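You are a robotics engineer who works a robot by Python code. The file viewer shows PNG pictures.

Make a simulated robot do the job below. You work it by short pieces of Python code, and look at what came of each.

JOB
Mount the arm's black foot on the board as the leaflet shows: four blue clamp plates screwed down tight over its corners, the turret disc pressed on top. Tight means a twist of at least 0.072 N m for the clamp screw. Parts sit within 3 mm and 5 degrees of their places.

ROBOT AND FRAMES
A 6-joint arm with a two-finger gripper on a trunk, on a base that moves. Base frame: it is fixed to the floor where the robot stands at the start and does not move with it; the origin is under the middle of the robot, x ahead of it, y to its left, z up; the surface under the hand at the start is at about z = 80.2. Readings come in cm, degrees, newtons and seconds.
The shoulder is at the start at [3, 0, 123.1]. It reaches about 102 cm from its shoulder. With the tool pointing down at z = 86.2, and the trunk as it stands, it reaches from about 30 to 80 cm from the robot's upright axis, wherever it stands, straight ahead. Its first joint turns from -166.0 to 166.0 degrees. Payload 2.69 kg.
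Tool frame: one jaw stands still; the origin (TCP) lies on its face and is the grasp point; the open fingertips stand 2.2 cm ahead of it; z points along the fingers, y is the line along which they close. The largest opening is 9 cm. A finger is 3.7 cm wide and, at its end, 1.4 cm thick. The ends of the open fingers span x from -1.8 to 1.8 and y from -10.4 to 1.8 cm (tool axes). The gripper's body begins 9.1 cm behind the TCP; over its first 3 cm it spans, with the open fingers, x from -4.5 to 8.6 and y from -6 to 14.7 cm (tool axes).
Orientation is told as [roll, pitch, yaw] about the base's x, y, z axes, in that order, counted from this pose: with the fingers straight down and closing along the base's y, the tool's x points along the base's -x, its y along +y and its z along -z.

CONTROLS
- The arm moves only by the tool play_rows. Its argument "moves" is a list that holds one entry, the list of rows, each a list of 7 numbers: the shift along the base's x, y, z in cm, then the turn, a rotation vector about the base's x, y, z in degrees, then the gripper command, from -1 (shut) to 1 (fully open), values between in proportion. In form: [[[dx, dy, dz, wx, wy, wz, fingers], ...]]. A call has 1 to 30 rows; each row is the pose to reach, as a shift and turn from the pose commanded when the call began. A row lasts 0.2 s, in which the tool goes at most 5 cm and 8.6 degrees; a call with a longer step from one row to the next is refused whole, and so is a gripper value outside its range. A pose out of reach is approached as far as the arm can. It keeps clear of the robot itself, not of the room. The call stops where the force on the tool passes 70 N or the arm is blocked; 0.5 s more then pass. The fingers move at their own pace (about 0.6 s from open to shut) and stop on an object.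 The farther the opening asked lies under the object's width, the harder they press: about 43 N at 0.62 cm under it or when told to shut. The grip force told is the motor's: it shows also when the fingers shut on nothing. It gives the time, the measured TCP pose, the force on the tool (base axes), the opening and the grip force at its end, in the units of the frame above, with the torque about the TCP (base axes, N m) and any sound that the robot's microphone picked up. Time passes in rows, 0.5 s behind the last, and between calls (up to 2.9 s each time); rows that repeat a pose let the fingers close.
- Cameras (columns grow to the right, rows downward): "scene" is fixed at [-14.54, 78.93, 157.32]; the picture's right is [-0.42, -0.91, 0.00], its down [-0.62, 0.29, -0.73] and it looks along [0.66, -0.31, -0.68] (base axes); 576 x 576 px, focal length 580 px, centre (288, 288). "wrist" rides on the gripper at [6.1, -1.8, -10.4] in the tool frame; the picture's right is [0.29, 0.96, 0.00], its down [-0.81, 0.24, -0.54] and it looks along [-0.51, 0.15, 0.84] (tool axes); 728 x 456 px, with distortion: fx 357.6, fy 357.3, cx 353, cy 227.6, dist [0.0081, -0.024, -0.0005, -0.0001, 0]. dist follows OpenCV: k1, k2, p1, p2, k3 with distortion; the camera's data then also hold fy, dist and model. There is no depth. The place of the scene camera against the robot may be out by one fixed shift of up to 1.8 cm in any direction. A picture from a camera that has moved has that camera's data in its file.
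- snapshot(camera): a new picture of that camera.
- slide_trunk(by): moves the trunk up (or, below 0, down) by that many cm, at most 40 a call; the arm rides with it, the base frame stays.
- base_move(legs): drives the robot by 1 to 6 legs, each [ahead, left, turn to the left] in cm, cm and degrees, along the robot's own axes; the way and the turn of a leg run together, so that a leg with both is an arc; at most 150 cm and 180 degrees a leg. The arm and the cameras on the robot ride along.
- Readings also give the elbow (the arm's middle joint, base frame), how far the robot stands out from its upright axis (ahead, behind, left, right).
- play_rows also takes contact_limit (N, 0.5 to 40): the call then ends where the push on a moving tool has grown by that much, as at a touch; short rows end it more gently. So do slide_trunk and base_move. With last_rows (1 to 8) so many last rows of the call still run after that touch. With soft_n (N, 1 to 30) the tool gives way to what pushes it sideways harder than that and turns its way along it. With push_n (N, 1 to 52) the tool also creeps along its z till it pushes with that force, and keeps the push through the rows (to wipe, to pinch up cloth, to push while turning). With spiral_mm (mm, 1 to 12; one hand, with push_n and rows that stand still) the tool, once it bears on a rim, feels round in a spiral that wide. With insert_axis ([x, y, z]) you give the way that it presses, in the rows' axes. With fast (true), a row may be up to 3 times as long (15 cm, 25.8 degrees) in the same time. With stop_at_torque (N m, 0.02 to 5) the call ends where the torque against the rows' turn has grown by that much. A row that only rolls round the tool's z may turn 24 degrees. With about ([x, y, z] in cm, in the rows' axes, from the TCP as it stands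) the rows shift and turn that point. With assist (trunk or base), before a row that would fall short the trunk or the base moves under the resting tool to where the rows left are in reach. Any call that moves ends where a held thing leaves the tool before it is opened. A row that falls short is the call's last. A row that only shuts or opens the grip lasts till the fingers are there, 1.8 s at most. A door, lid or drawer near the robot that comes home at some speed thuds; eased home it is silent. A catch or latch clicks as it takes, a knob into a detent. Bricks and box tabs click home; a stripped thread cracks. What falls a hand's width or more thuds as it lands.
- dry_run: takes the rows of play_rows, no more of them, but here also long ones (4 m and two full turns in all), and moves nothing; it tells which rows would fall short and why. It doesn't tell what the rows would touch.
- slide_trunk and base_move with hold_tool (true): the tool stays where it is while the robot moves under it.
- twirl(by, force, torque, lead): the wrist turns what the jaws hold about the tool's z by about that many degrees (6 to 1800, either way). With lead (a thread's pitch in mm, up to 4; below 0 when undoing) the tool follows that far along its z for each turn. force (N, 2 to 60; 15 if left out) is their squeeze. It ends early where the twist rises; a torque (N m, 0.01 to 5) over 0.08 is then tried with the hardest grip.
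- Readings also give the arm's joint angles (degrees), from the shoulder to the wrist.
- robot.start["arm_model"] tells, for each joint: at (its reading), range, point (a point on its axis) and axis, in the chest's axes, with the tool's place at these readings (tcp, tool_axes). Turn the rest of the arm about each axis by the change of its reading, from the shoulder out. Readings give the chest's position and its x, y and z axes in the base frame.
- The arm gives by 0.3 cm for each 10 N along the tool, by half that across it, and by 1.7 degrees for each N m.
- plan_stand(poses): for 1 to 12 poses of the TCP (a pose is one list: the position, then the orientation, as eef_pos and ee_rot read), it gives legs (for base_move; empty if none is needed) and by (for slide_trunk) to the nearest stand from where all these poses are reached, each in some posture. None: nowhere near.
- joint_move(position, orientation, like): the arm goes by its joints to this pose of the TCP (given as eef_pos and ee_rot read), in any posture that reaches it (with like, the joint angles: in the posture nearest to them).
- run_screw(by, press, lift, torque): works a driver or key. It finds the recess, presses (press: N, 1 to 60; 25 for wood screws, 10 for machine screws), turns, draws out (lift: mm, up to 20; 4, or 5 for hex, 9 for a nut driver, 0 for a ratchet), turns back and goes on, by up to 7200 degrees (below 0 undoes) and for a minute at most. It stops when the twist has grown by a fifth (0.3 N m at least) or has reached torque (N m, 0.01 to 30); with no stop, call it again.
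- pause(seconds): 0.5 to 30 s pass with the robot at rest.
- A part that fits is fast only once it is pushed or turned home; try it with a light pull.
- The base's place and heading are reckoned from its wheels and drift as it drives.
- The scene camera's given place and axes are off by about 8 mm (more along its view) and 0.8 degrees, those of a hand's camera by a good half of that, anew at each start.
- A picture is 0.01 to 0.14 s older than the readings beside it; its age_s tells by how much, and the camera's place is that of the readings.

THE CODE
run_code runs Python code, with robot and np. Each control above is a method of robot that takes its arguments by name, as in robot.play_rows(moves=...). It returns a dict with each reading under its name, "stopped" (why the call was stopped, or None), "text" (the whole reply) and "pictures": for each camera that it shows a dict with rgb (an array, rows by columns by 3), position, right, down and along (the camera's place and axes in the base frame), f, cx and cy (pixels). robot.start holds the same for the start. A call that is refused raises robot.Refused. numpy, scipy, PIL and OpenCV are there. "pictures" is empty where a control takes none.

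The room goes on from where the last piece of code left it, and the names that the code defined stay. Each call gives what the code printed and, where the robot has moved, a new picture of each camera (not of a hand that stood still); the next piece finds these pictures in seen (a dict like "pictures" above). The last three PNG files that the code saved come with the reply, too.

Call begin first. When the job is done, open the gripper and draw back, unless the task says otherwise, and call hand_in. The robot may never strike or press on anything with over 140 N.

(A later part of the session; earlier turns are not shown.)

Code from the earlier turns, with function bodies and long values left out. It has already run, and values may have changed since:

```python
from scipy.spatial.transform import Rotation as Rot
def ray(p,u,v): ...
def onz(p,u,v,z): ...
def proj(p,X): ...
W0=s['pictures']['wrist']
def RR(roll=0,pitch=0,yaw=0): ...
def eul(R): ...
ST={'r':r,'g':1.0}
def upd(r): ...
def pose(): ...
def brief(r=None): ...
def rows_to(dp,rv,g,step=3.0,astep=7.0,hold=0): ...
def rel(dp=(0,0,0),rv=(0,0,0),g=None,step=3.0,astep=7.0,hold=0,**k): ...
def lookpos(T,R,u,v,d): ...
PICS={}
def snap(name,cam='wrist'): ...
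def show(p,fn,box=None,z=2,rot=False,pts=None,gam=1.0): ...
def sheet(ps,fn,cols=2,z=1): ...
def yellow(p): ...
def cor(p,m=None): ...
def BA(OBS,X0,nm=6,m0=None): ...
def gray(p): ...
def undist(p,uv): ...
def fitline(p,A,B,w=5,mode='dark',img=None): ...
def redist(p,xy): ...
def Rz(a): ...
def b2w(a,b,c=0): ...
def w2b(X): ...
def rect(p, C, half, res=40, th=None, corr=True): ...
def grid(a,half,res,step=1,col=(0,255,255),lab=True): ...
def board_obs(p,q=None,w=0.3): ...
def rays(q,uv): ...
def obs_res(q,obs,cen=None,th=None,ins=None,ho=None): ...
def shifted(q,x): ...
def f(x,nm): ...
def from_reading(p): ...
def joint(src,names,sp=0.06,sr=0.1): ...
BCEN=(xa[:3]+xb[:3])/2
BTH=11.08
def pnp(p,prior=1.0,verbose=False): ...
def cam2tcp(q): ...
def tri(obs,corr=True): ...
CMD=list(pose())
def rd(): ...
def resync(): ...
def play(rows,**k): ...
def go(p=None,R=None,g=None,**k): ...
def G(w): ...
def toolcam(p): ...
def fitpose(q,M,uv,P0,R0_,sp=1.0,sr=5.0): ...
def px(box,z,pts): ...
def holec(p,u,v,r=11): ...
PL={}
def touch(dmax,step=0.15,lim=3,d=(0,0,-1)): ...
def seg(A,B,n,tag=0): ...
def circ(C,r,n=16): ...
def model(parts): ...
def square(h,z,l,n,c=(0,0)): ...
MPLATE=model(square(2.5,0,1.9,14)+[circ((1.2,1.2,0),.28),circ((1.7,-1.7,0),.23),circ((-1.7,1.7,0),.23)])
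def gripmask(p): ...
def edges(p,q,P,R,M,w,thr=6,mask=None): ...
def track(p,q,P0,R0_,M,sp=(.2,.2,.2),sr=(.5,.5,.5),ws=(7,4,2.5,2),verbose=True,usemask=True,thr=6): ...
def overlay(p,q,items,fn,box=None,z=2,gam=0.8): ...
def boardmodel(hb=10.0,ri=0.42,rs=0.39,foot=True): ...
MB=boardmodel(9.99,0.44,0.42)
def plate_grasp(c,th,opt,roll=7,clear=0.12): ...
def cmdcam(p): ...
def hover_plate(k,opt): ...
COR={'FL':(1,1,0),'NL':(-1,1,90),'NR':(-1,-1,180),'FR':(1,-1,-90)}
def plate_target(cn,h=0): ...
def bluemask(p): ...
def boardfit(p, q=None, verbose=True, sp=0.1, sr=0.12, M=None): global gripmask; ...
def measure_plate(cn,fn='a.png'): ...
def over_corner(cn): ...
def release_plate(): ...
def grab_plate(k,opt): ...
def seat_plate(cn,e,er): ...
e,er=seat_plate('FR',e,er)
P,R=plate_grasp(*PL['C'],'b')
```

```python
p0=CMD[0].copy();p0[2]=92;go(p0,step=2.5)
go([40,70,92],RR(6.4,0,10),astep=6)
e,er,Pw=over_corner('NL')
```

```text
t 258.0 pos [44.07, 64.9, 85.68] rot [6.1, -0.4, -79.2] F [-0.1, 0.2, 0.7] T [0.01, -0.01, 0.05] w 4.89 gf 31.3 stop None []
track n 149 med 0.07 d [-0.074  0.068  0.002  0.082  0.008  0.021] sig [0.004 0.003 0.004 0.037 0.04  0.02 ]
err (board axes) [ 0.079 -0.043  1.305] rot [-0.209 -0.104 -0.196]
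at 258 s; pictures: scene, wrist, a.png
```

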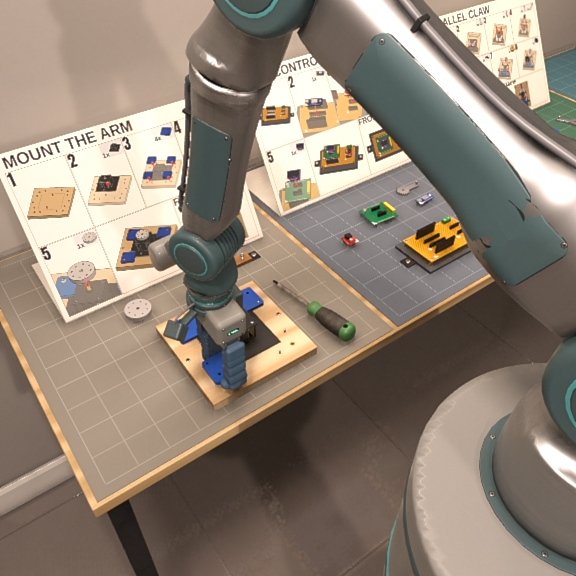

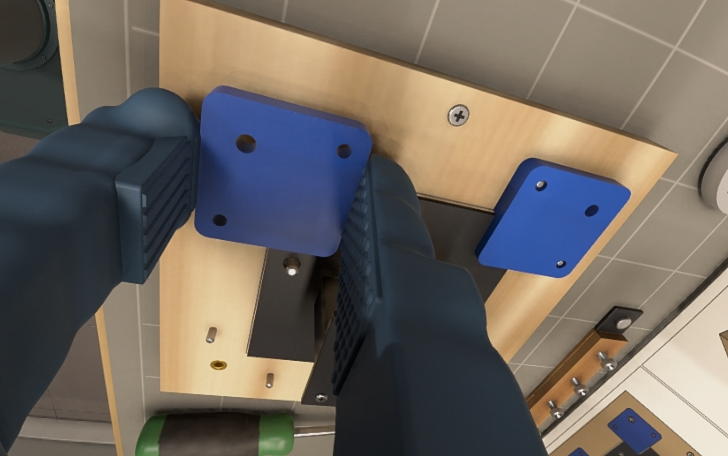

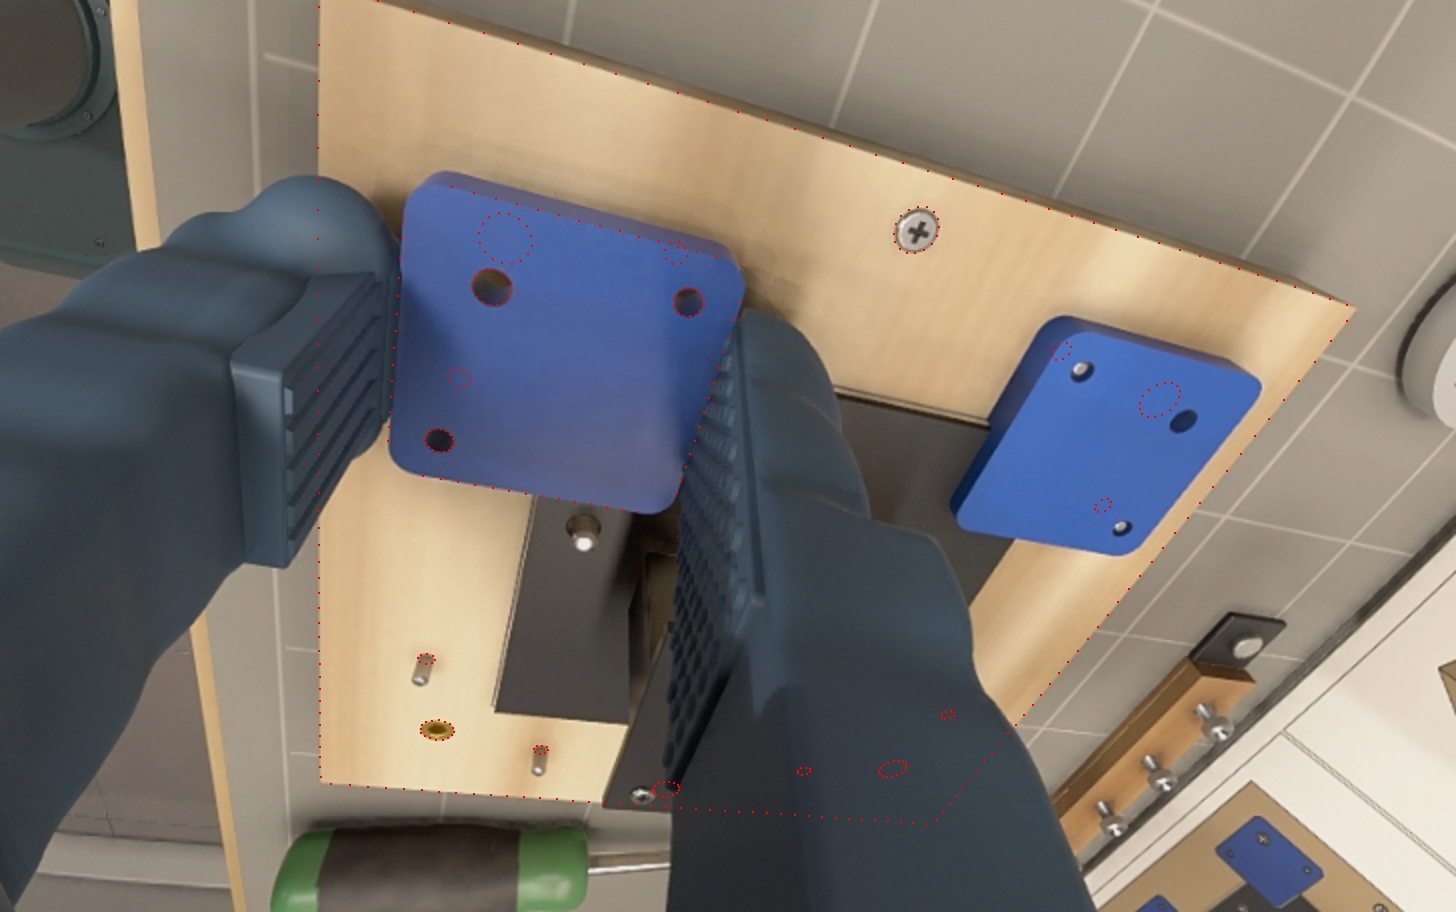

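```python
e,er=seat_plate('NL',e,er)
```

```text
track n 148 med 0.08 d [-0.049 -0.009 -0.035  0.053  0.055  0.032] sig [0.004 0.003 0.004 0.036 0.04  0.019]
err (board axes) [0.039 0.023 1.01 ] rot [-0.192 -0.095 -0.187]
STOP stopped in row 11: the force on the tool changed by as much as was asked; the commanded pose now lies on the row's line, as far along as the tool got
t 261.4 pos [43.95, 64.96, 84.47] rot [6.1, -0.4, -79.2] F [-0.2, 0.5, 2.0] T [-0.01, -0.05, 0.0] w 4.89 gf 31.4 stop stopped in row 11: the force on the tool changed by as much as was asked; the commanded pose now lies on the row's line, as far along as the tool got []
track n 142 med 0.08 d [-0.074  0.063 -0.073  0.024  0.049 -0.004] sig [0.004 0.003 0.004 0.033 0.036 0.018]
err (board axes) [-0.033  0.017  0.146] rot [-0.145 -0.131 -0.182]
at 261 s; pictures: scene, wrist, a.png
```

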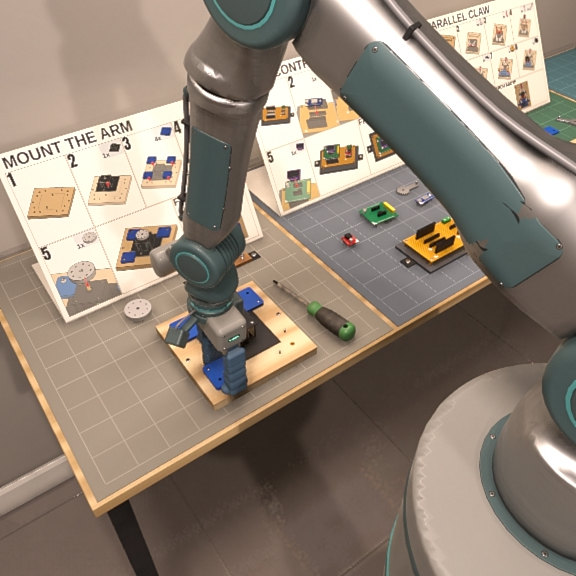

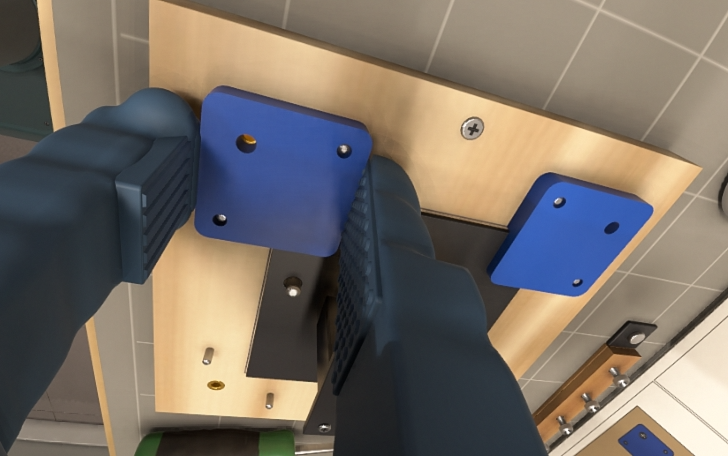

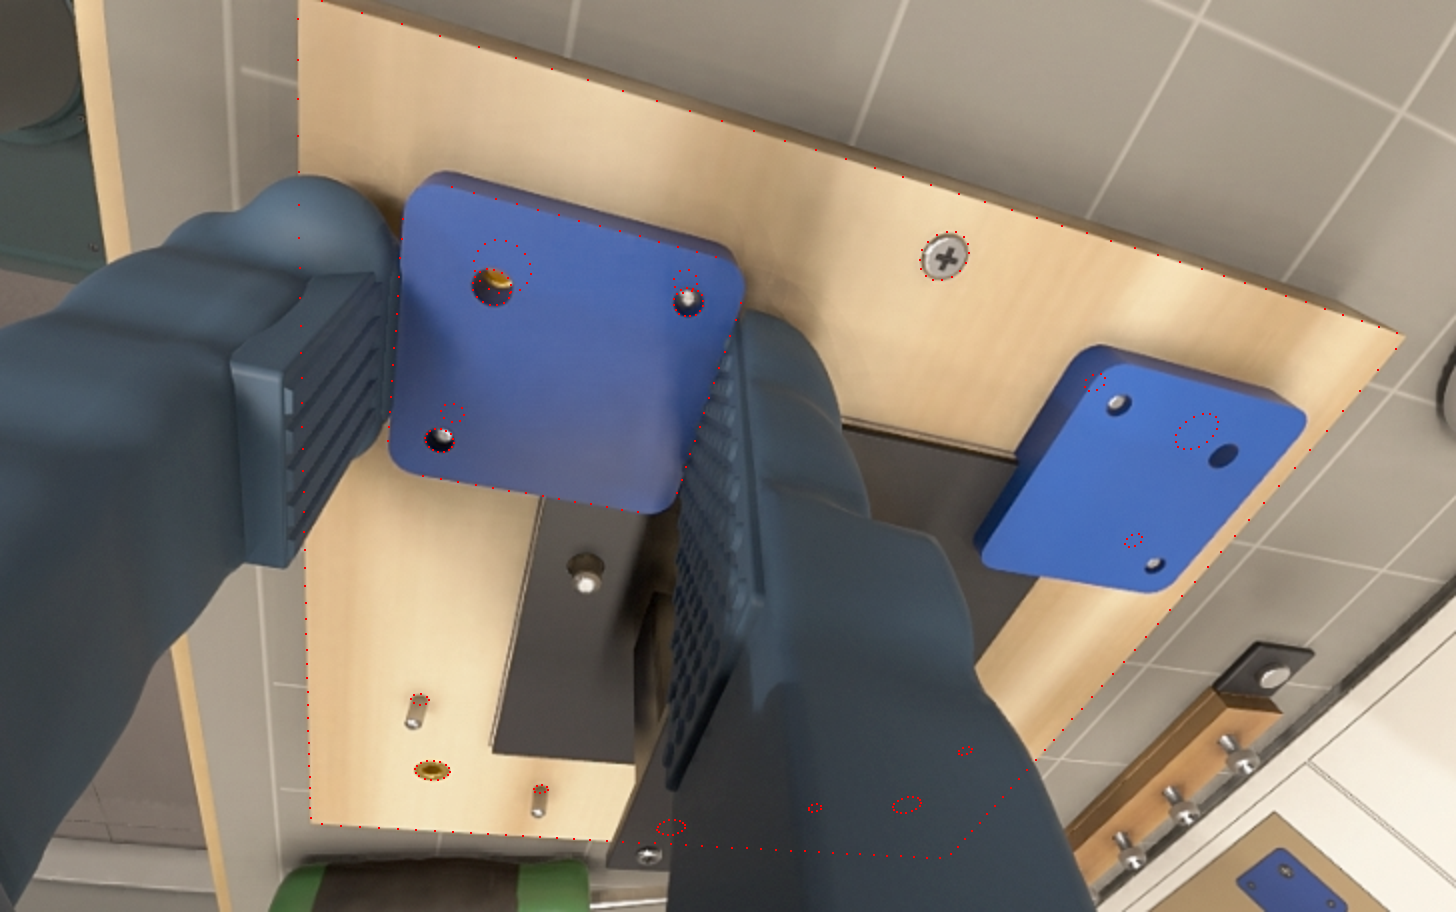

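```python
release_plate()
go([45,50,97],RR(0,0,0))
q=cor(W0)
hs=[onz(q,*holec(W0,u,v,8),81.0) if holec(W0,u,v,8) is not None else onz(q,u,v,81) for u,v in[(250,95),(243,65),(277,97)]]
print(hs);c=(hs[1]+hs[2])/2;d=hs[2]-hs[1];th=np.degrees(np.arctan2(d[1],d[0]))-135;PL['D']=(c,th);print(PL['D'],Rz(th).T@(hs[0]-c))
show(W0,'a.png',(190,0,400,200),4)
for opt in'ab':
    P,R=plate_grasp(c,th,opt);print(opt,P,eul(R))
    print(robot.plan_stand(poses=[[*P,*eul(R)],[*(P+[0,0,8]),*eul(R)]])['text'])
```

```text
t 263.8 pos [44.31, 64.98, 86.14] rot [6.1, -0.4, -79.2] F [0.2, -0.4, -0.5] T [-0.02, 0.0, -0.02] w 5.89 gf 0.1 stop None []
[array([58.996, -4.177, 81.   ]), array([56.483, -5.658, 81.   ]), array([58.497, -1.261, 81.   ])]
(array([57.49, -3.46, 81.  ]), np.float64(-69.61154280155363)) [1.198 1.162 0.   ]
a [56.648 -1.195 82.7  ] [ 7.     0.    20.388]
legs: [[7.5, -15.0, 0.0]]
by: 0.0
b [55.225 -4.302 82.7  ] [  7.      0.    110.388]
legs: [[7.5, -15.0, 0.0]]
by: 0.0
at 269 s; pictures: scene, wrist, a.png
```

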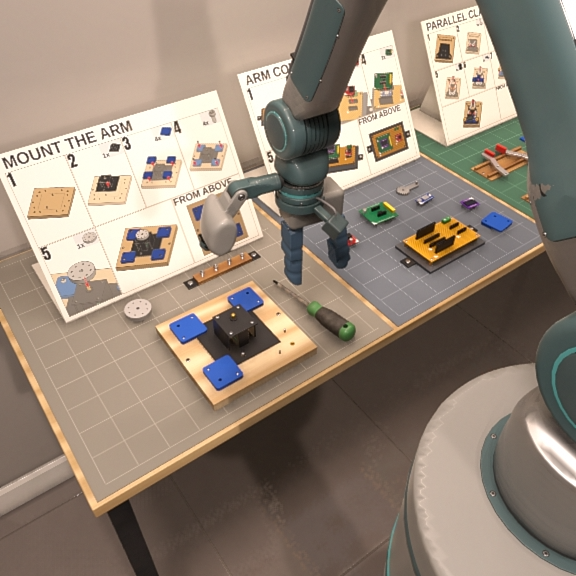

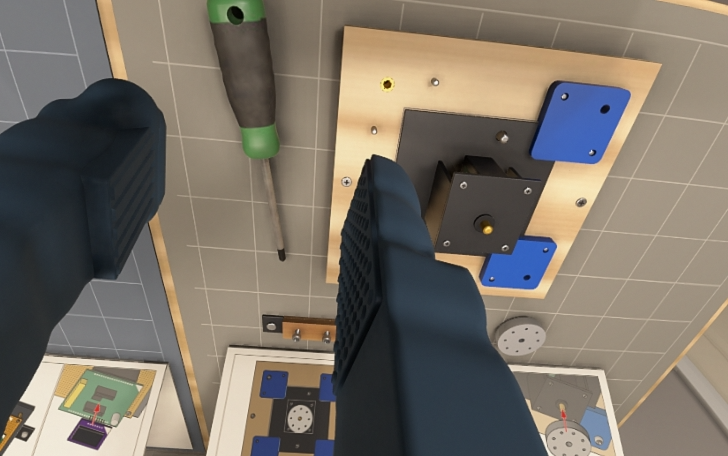

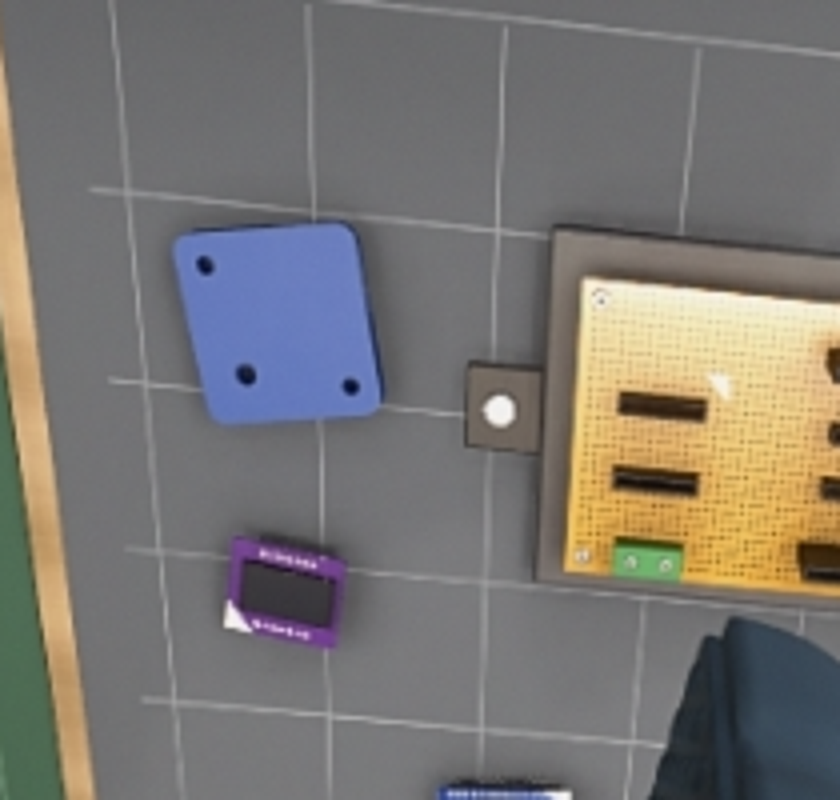

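```python
def dry(poses):
    P0,R0_=CMD;rows=[[*(np.array(P)-P0),*Rot.from_matrix(R@R0_.T).as_rotvec(degrees=True),ST['g']] for P,R in poses]
    print(robot.dry_run(moves=[[[float(x) for x in r] for r in rows]])['text'])
P,R=plate_grasp(*PL['D'],'a')
dry([(P+[0,0,12],R),(P+[0,0,6],R),(P,R),(P-[0,0,0.5],R)])
```

```text
every row is in reach
at 269 s; pictures: scene, wrist
```

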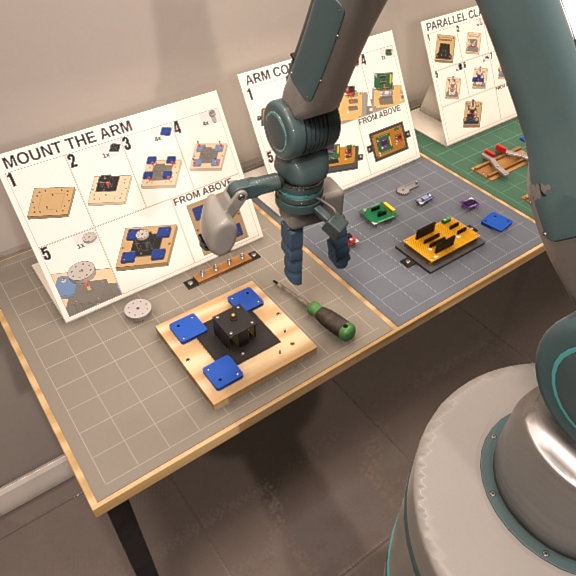

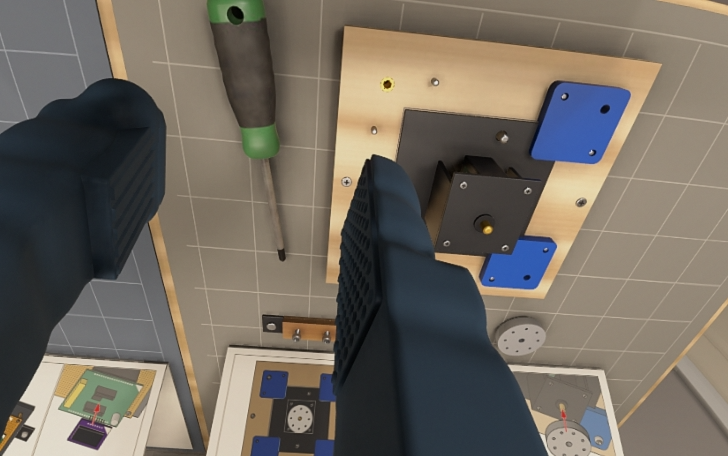

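```python
go(P+[0,0,12],R,g=G(6.3));go(P+[0,0,7],R,hold=1);brief()
p=snap('D0');q=cmdcam(p);c,th=PL['D']
Pp,Rp=track(p,q,c,Rz(th),MPLATE,sp=(.6,.6,.1),sr=(.1,.1,3),ws=(16,10,5,3,2))
PL['D']=(Pp,np.degrees(np.arctan2(Rp[1,0],Rp[0,0])));print(PL['D'])
overlay(p,q,[(Pp,Rp,MPLATE)],'a.png',(100,0,420,270),3)
```

```text
t 275.0 pos [56.55, -1.13, 89.68] rot [7.2, -0.1, 20.4] F [0.0, 0.1, 0.9] T [-0.04, -0.01, -0.05] w 6.26 gf 0.1 stop None []
track n 104 med 0.08 d [-0.442  0.052 -0.093  0.005 -0.008 -0.15 ] sig [0.003 0.007 0.021 0.097 0.099 0.107]
(array([57.385, -3.027, 80.907]), np.float64(-69.76115093270253))
at 275 s; pictures: scene, wrist, a.png
```

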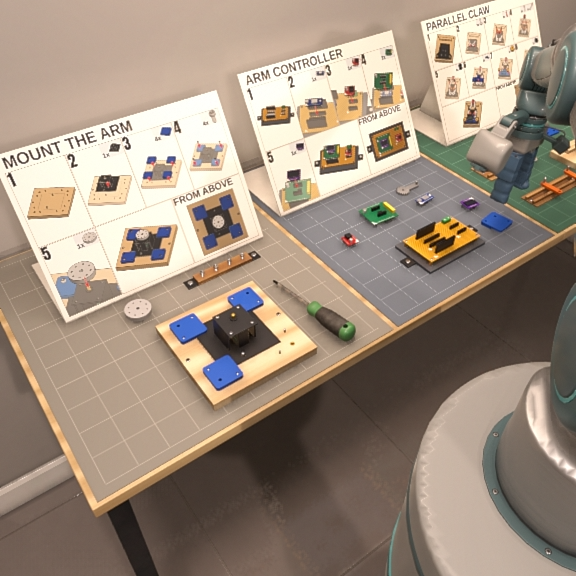

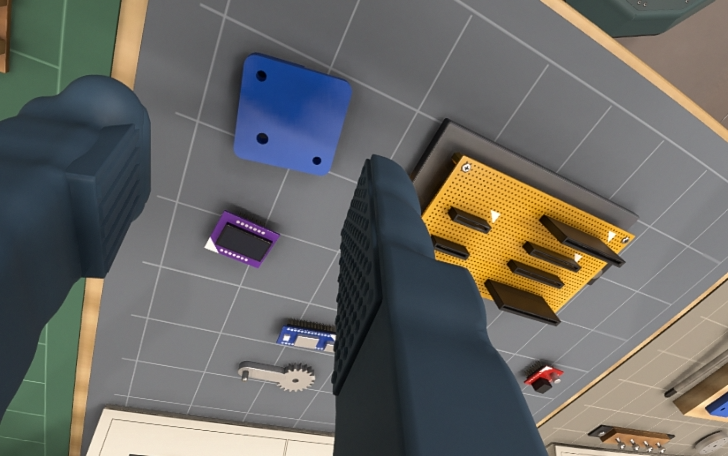

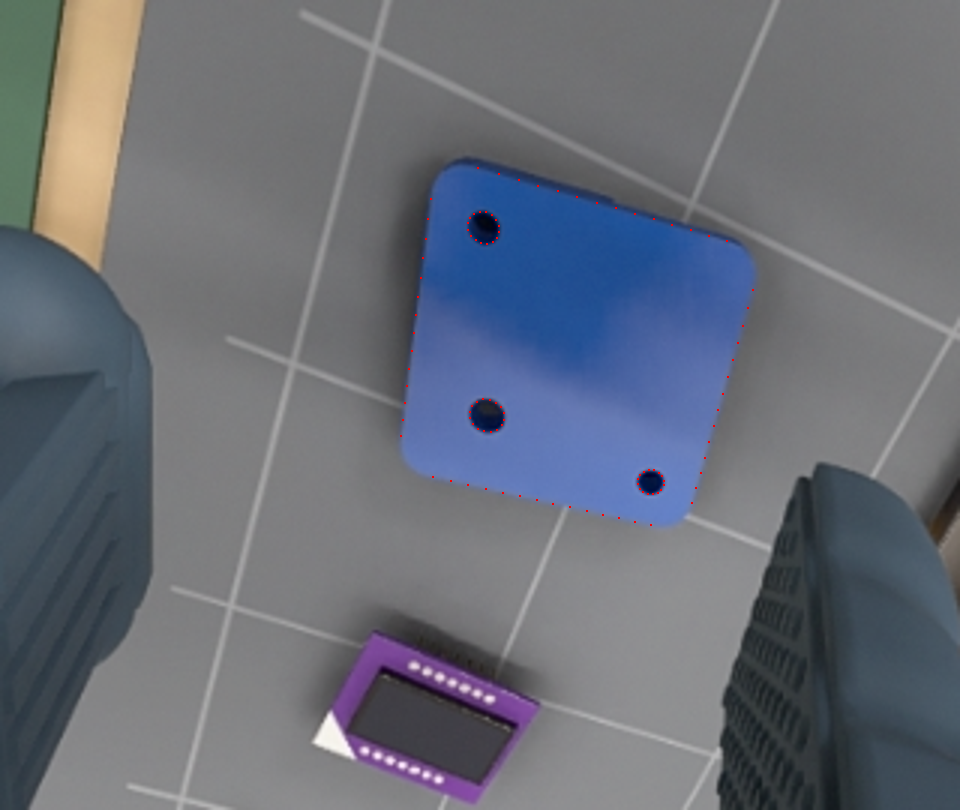

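```python
hover_plate('D','a');grab_plate('D','a')
```

```text
track n 104 med 0.08 d [-0.063 -0.009 -0.072  0.014 -0.021 -0.089] sig [0.003 0.005 0.012 0.092 0.096 0.083]
(array([57.354, -2.971, 80.928]), np.float64(-69.85012487973589))
STOP stopped in row 11: the force on the tool changed by as much as was asked; the commanded pose now lies on the row's line, as far along as the tool got
t 280.6 pos [56.57, -0.76, 82.59] rot [6.3, 0.3, 19.9] F [0.7, -0.2, 0.0] T [-0.04, -0.03, 0.01] w 5.9 gf 0.7 stop stopped in row 11: the force on the tool changed by as much as was asked; the commanded pose now lies on the row's line, as far along as the tool got []
t 281.3 pos [56.48, -0.83, 82.62] rot [6.3, 0.4, 20.1] F [0.0, 0.8, 0.8] T [-0.03, -0.04, -0.02] w 5.36 gf 0.0 stop None [('mean force', [0.39, -0.12, 0.68])]
t 282.6 pos [56.49, -0.84, 82.63] rot [6.4, 0.4, 20.0] F [-0.7, 0.3, 1.0] T [-0.01, -0.02, -0.04] w 4.91 gf 6.7 stop None [('mean force', [-0.05, -0.04, 1.18])]
t 283.6 pos [56.53, -0.87, 82.62] rot [6.0, 0.2, 19.9] F [0.7, -0.2, 2.2] T [-0.02, 0.04, -0.06] w 4.85 gf 26.1 stop None [('mean force', [0.08, 0.05, 0.94])]
t 284.8 pos [56.42, -0.79, 83.95] rot [6.2, 0.1, 20.0] F [-0.3, 0.6, 0.4] T [0.04, 0.0, 0.0] w 4.85 gf 26.5 stop None []
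track n 80 med 0.07 d [ 0.007 -0.014  0.035  0.297 -0.079 -0.133] sig [0.004 0.009 0.021 0.255 0.309 0.122]
in hand [ 0.014 -2.413  1.384] [  0.198  -0.379 -70.133]
at 285 s; pictures: scene, wrist, a.png, b.png
```

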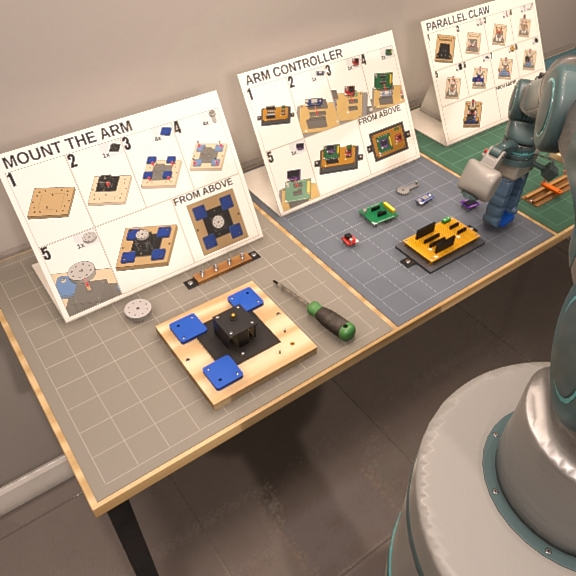

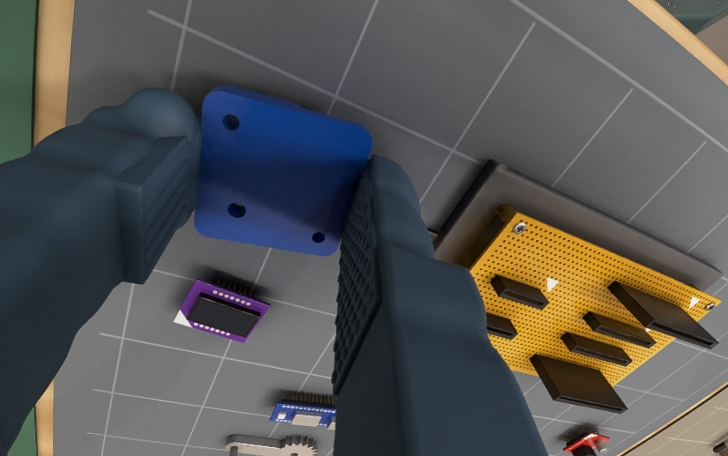

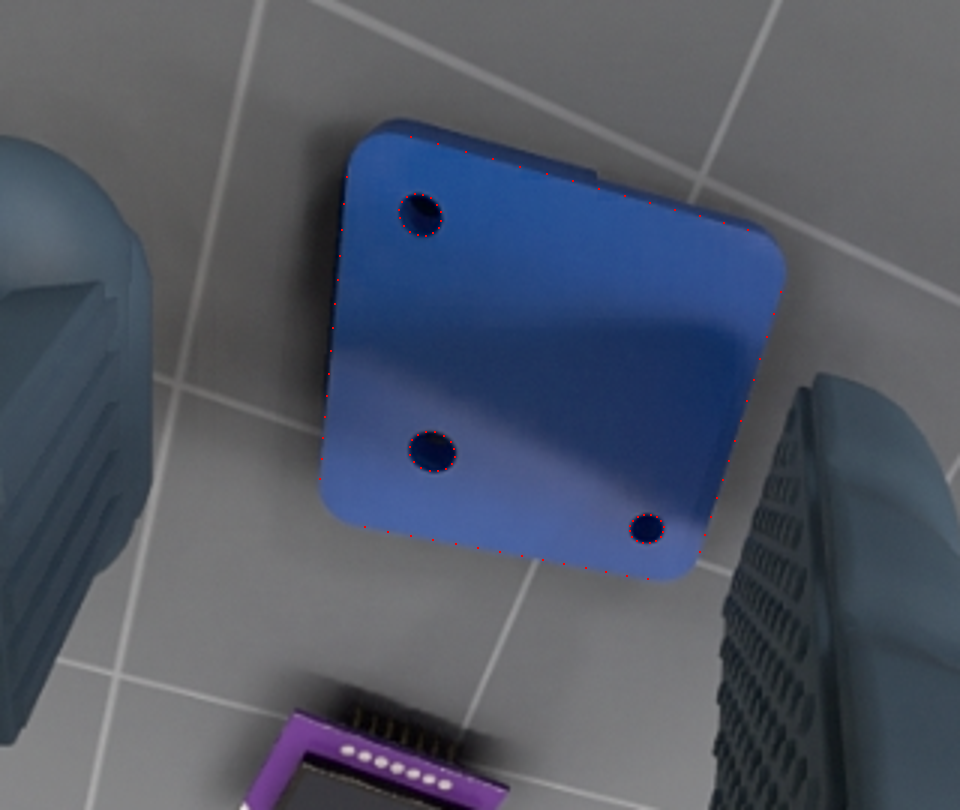

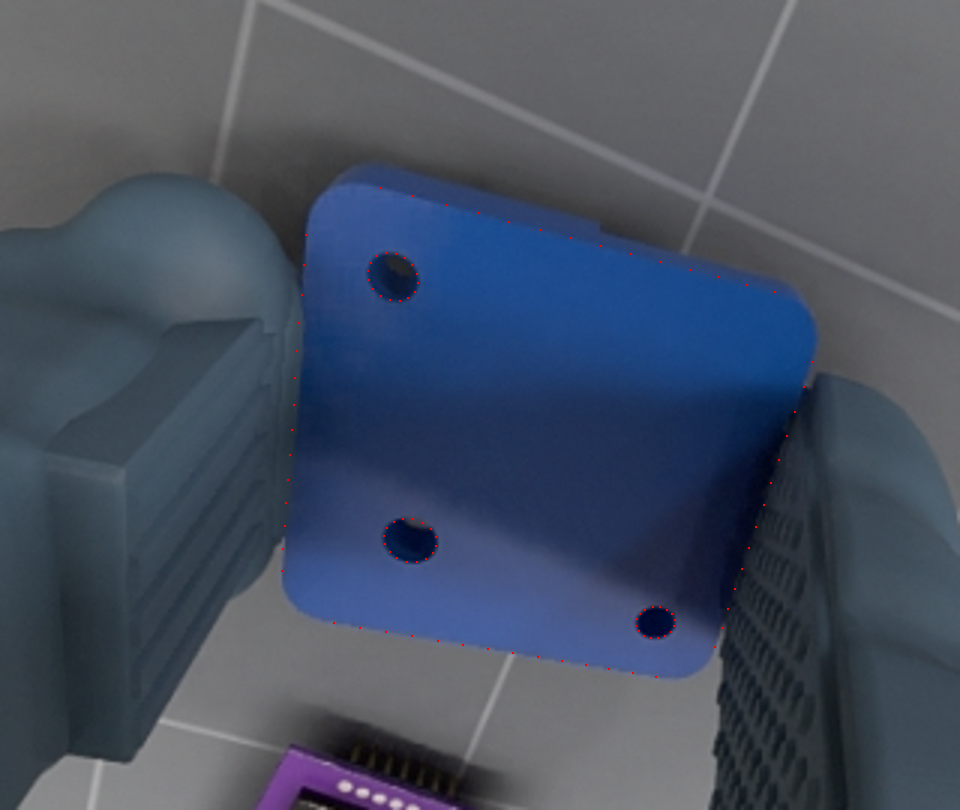

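```python
e,er,Pw=over_corner('NR')
if np.linalg.norm(e[:2])<0.35 and abs(e[2]-1.3)<0.3: e,er=seat_plate('NR',e,er)
```

```text
t 294.3 pos [46.34, 53.43, 85.52] rot [6.6, 0.2, -78.7] F [1.0, -0.4, 0.3] T [-0.03, -0.02, 0.02] w 4.85 gf 26.1 stop None []
track n 51 med 0.09 d [-0.016  0.003 -0.012  0.03   0.123  0.016] sig [0.012 0.013 0.007 0.083 0.075 0.068]
err (board axes) [ 0.017 -0.02   1.223] rot [ 0.025 -0.198  0.019]
track n 53 med 0.07 d [-0.013  0.003 -0.071 -0.036  0.066 -0.028] sig [0.007 0.011 0.006 0.064 0.046 0.034]
err (board axes) [0.033 0.052 1.122] rot [ 0.058 -0.262  0.07 ]
track n 54 med 0.15 d [-0.026  0.001 -0.053 -0.125  0.069 -0.095] sig [0.011 0.015 0.012 0.065 0.089 0.058]
err (board axes) [ 0.033 -0.033  0.936] rot [ 0.126 -0.228  0.107]
STOP stopped in row 10: the force on the tool changed by as much as was asked; the commanded pose now lies on the row's line, as far along as the tool got
t 298.2 pos [46.16, 53.49, 84.63] rot [6.8, 0.2, -78.8] F [0.0, 0.0, 1.2] T [0.0, -0.01, 0.02] w 4.85 gf 25.7 stop stopped in row 10: the force on the tool changed by as much as was asked; the commanded pose now lies on the row's line, as far along as the tool got []
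track n 52 med 0.07 d [ 0.    -0.036  0.02  -0.021 -0.017  0.026] sig [0.015 0.014 0.007 0.08  0.054 0.047]
err (board axes) [-0.106  0.036  0.152] rot [-0.058 -0.136 -0.027]
t 302.8 pos [46.22, 53.5, 84.55] rot [6.8, 0.1, -78.8] F [0.1, -2.3, 0.3] T [-0.03, 0.02, 0.1] w 4.85 gf 25.6 stop stopped in row 5: it sank and bears again, or is held from two sides; the commanded pose is now the measured one [('mean force', [-0.33, -0.09, 5.53])]
track n 50 med 0.04 d [-0.029 -0.004  0.053  0.017 -0.017  0.02 ] sig [0.013 0.015 0.012 0.084 0.087 0.075]
err (board axes) [-0.017  0.039  0.082] rot [-0.226 -0.138 -0.07 ]
at 303 s; pictures: scene, wrist, a.png
```

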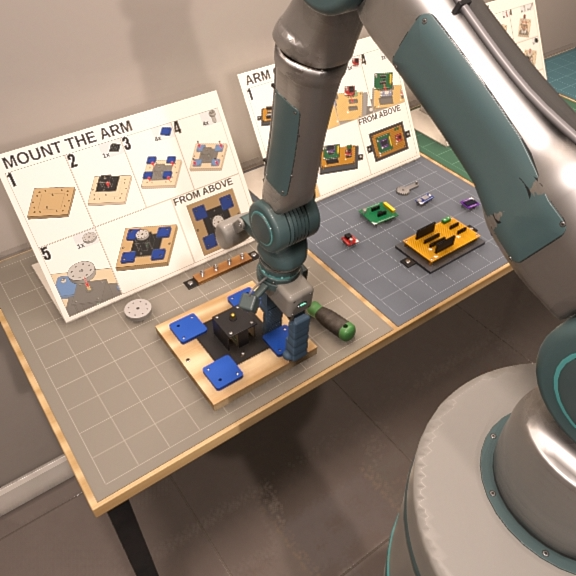

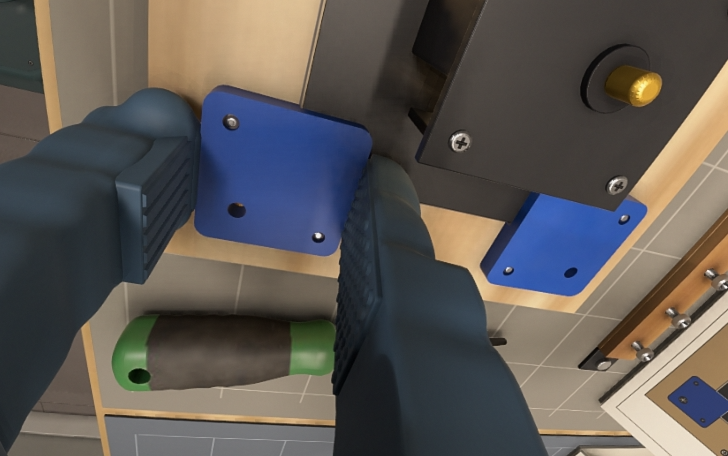

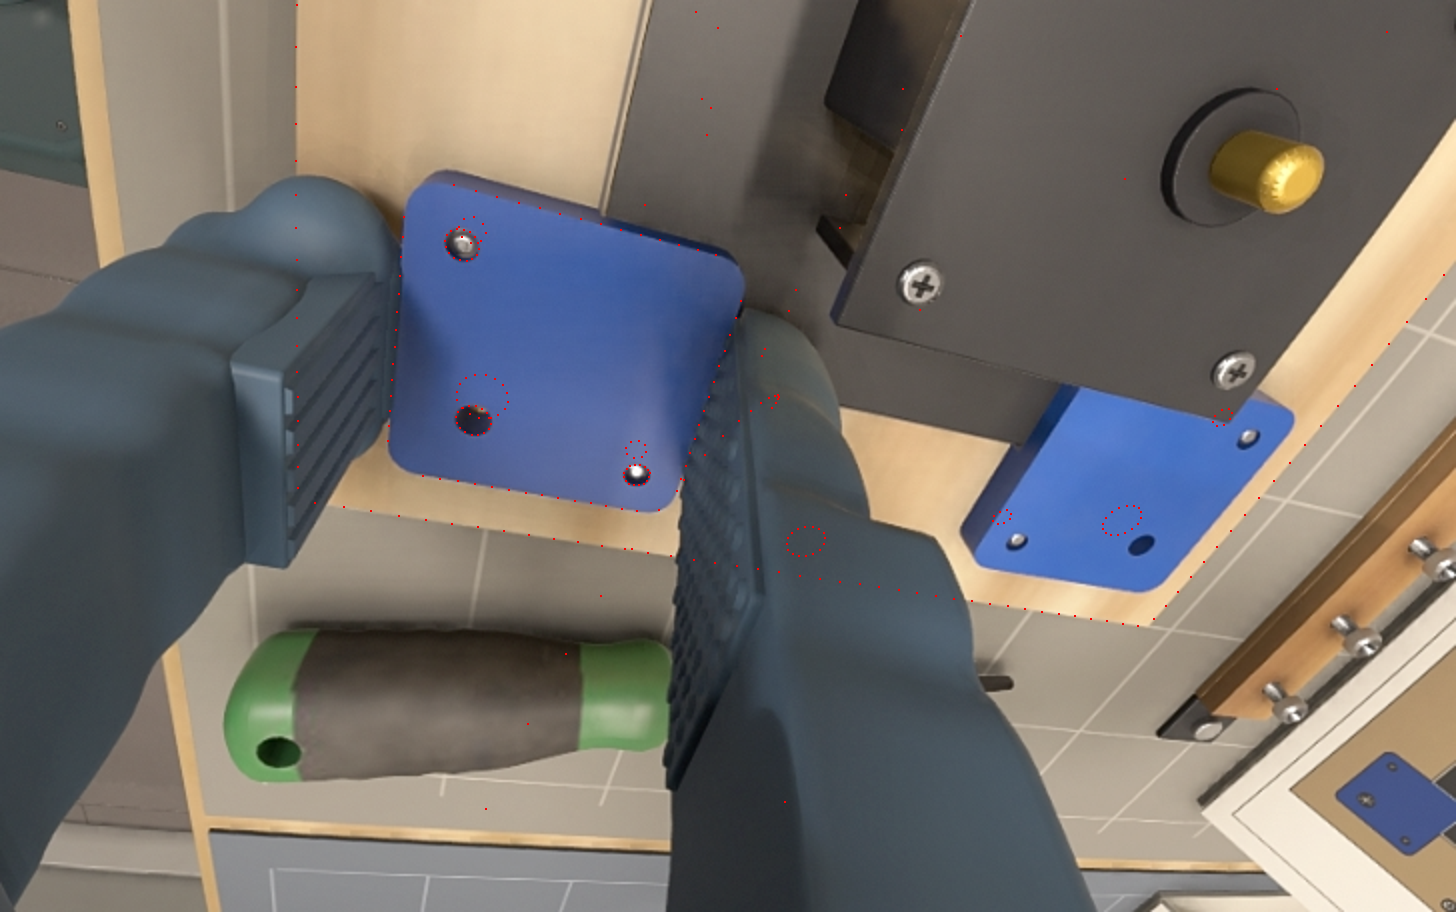

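```python
release_plate()
go(lookpos(BCEN,RR(0,15,-30),200,190,28),RR(0,15,-30),g=1)
go(lookpos(BCEN,RR(0,18,11),200,190,27),RR(0,18,11),hold=1)
def check_plates(fn='a.png'):
    p=snap('chk');q=cmdcam(p);Pb,Rb=boardfit(p,q);items=[(Pb,Rb,MB)]
    for cn,(a,b,t) in COR.items():
        P0=Pb+Rb@np.array([5.8*a,5.8*b,0.8])
        try:
            Pp,Rp=track(p,q,P0,Rb@Rz(t),MPLATE,sp=(.2,.2,.2),sr=(2,2,2),ws=(4,3,2),verbose=False)
            print(cn,len(track.last[0]),Rb.T@(Pp-P0),Rot.from_matrix(Rb.T@Rp@Rz(t).T).as_rotvec(degrees=True));items.append((Pp,Rp,MPLATE))
        except Exception as ex:print(cn,'not seen')
    overlay(p,q,items,fn,(0,0,420,400),3)
check_plates()
SC=np.array([67.5,56.3,82.])
ims=[]
for i,(R,u,v,d) in enumerate([(RR(0,10,0),230,170,16.5),(RR(0,-20,0),230,170,18),(RR(0,0,70),230,130,19)]):
    P=lookpos(SC,R,u,v,d);P[2]=max(P[2],87.0);print(P)
    if i==1:P[2]=89.8
    p0=CMD[0].copy();p0[2]=93;go(p0);go([P[0],P[1],93],R)
    go(P,R,hold=1,contact_limit=4);brief()
    ims.append(snap('S%d'%i))
sheet(ims,'b.png')
```

```text
t 305.3 pos [46.63, 53.6, 86.01] rot [6.7, 0.1, -78.8] F [0.0, 0.6, 0.0] T [-0.02, 0.01, 0.01] w 5.87 gf 0.0 stop None []
track n 173 med 0.06 d [ 0.042  0.008 -0.109 -0.01  -0.021  0.076] sig [0.005 0.005 0.009 0.062 0.057 0.028]
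FL 104 [ 0.032 -0.04   0.018] [-0.017  0.113 -0.058]
NL 104 [-0.039  0.032  0.008] [-1.137 -1.829  0.304]
NR 104 [-0.036  0.039  0.008] [-0.084 -0.378  0.131]
FR 103 [-0.038 -0.037  0.015] [ 0.051 -0.053 -0.049]
[66.859 61.368 87.   ]
t 317.5 pos [66.69, 61.23, 86.87] rot [-0.2, 10.1, -0.2] F [0.6, -0.5, 0.9] T [0.01, 0.02, 0.0] w 8.95 gf 0.0 stop None []
[63.797 61.665 87.   ]
t 322.2 pos [63.75, 61.58, 89.73] rot [-0.1, -20.1, 0.0] F [0.5, -0.4, -0.4] T [0.02, 0.01, -0.01] w 8.95 gf 0.1 stop None []
[61.65  57.655 88.836]
t 327.9 pos [61.74, 57.71, 88.85] rot [0.0, 0.1, 70.0] F [-0.6, -1.1, -0.2] T [0.0, 0.02, 0.02] w 8.95 gf 0.0 stop None []
at 328 s; pictures: scene, wrist, a.png, b.png
```

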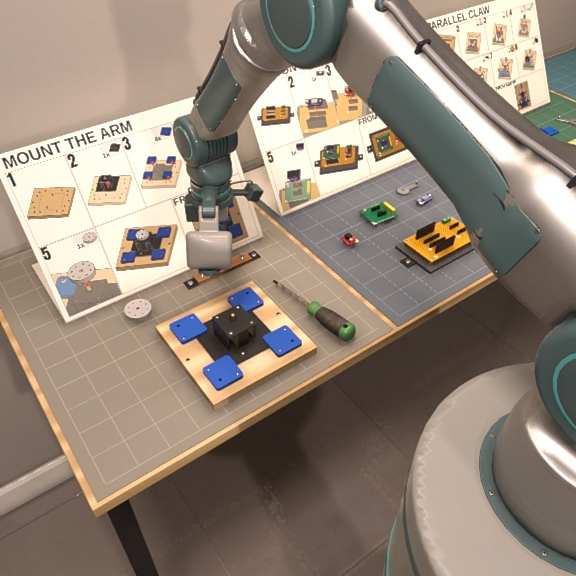

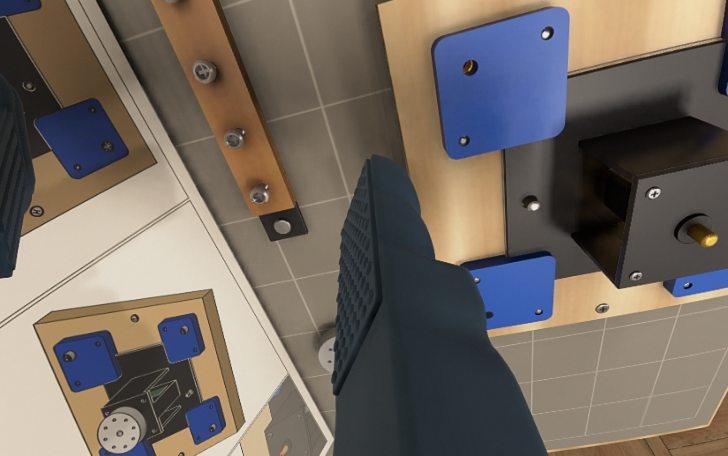

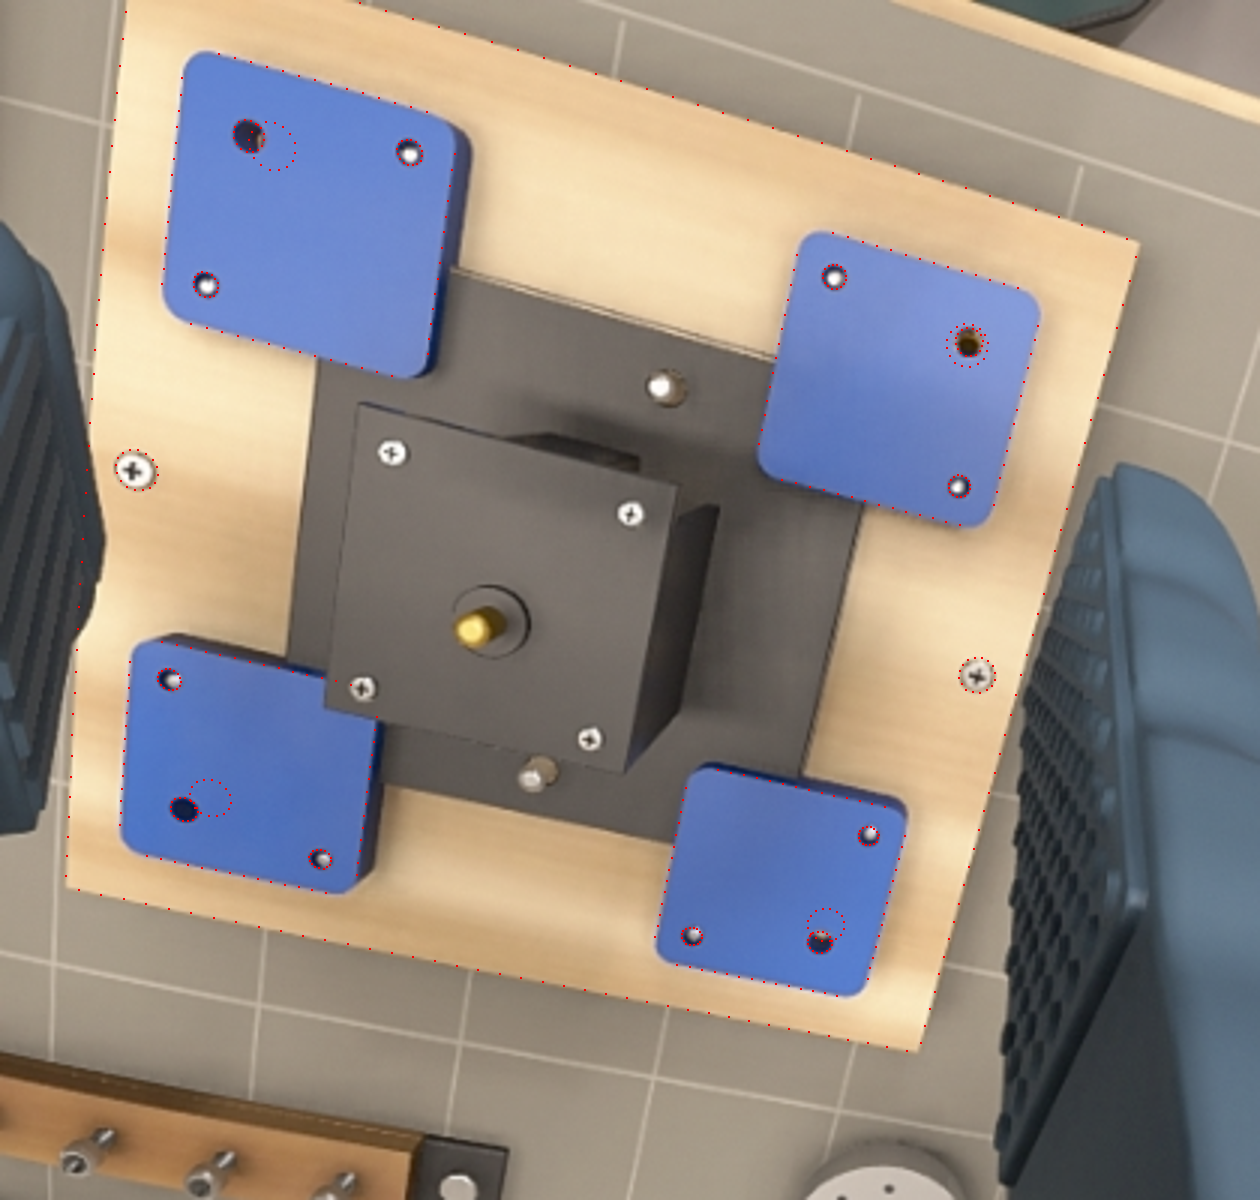

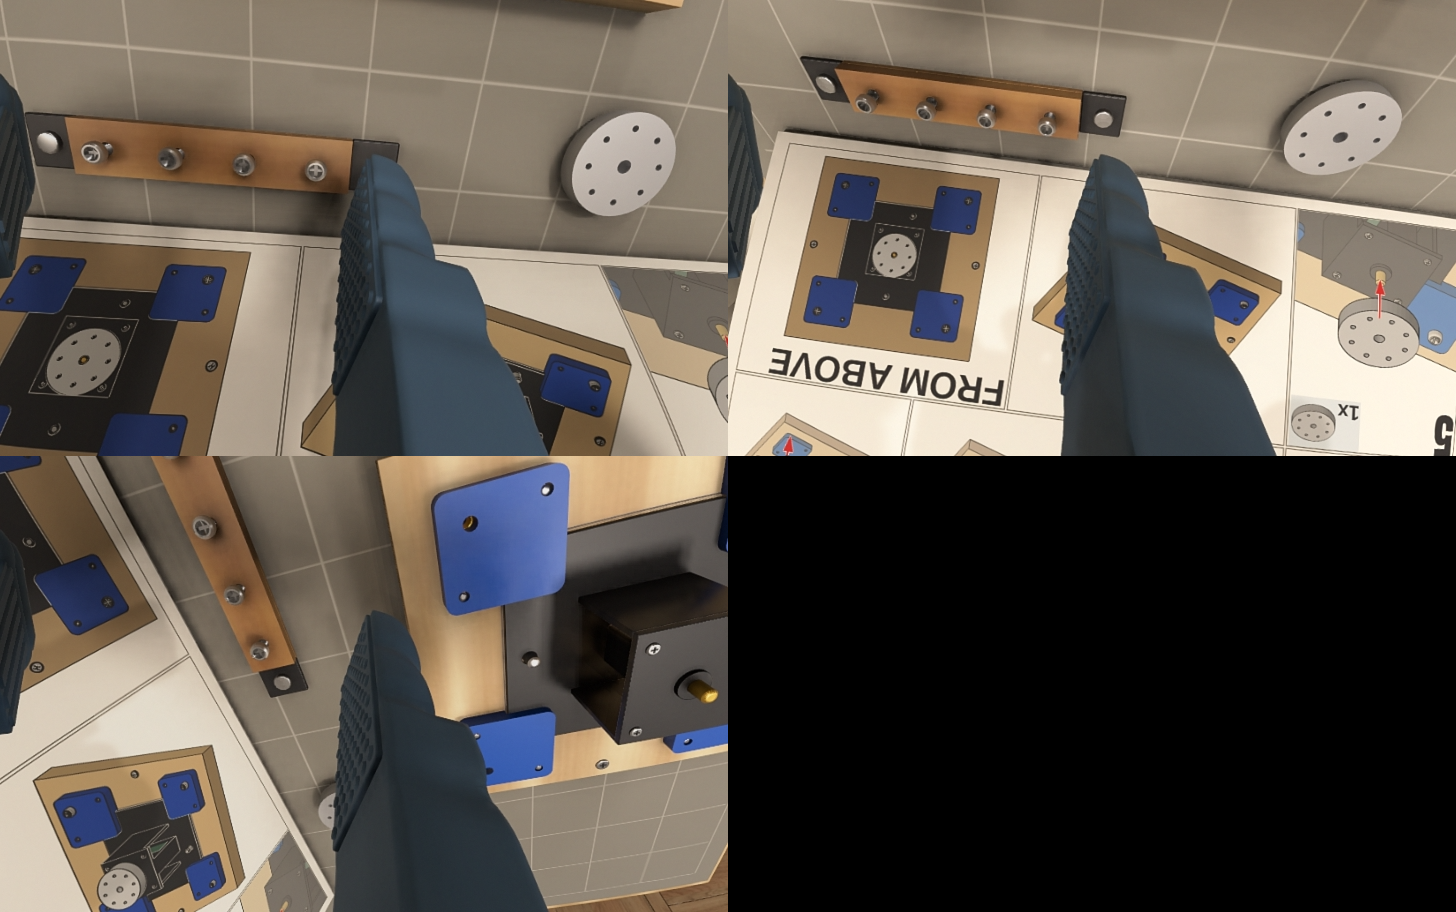

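```python
a=show(PICS['S0'],None,(60,110,370,210),4.6,gam=0.8);b=show(PICS['S1'],None,(90,55,400,155),4.6,gam=0.8);c=show(PICS['m'],None,(560,240,728,380),4.6,gam=0.8)
sheet([a,b,c],'a.png',cols=1)
for k,o in enumerate([{'S0':(93,153),'S1':(138,102)},{'S0':(170,159),'S1':(197,110),'S2':(203,71)},{'S0':(243,165),'S1':(258,118),'S2':(233,140)},{'S0':(315,171),'S1':(319,126),'S2':(258,197)}]):print(k,*tri(o))
print('rack',tri({'S0':(353,140),'S1':(353,97)}),tri({'S0':(351,192),'S1':(352,139),'S2':(255,217)}),tri({'S0':(75,174),'S1':(122,115)}),tri({'S0':(67,118),'S1':(109,68)}))
```

```text
0 [68.446 50.72  81.632] [0.07 0.07]
1 [67.754 53.841 81.879] [0.04 0.06 0.05]
2 [67.175 56.804 81.938] [0.07 0.08 0.08]
3 [66.61  59.763 81.957] [0.08 0.1  0.1 ]
rack (array([65.104, 60.984, 80.9  ]), array([0.01, 0.01])) (array([67.404, 61.557, 81.025]), array([0.03, 0.03, 0.01])) (array([69.618, 49.802, 81.555]), array([0.06, 0.06])) (array([67.483, 49.199, 80.901]), array([0.06, 0.06]))
at 328 s; pictures: a.png
```

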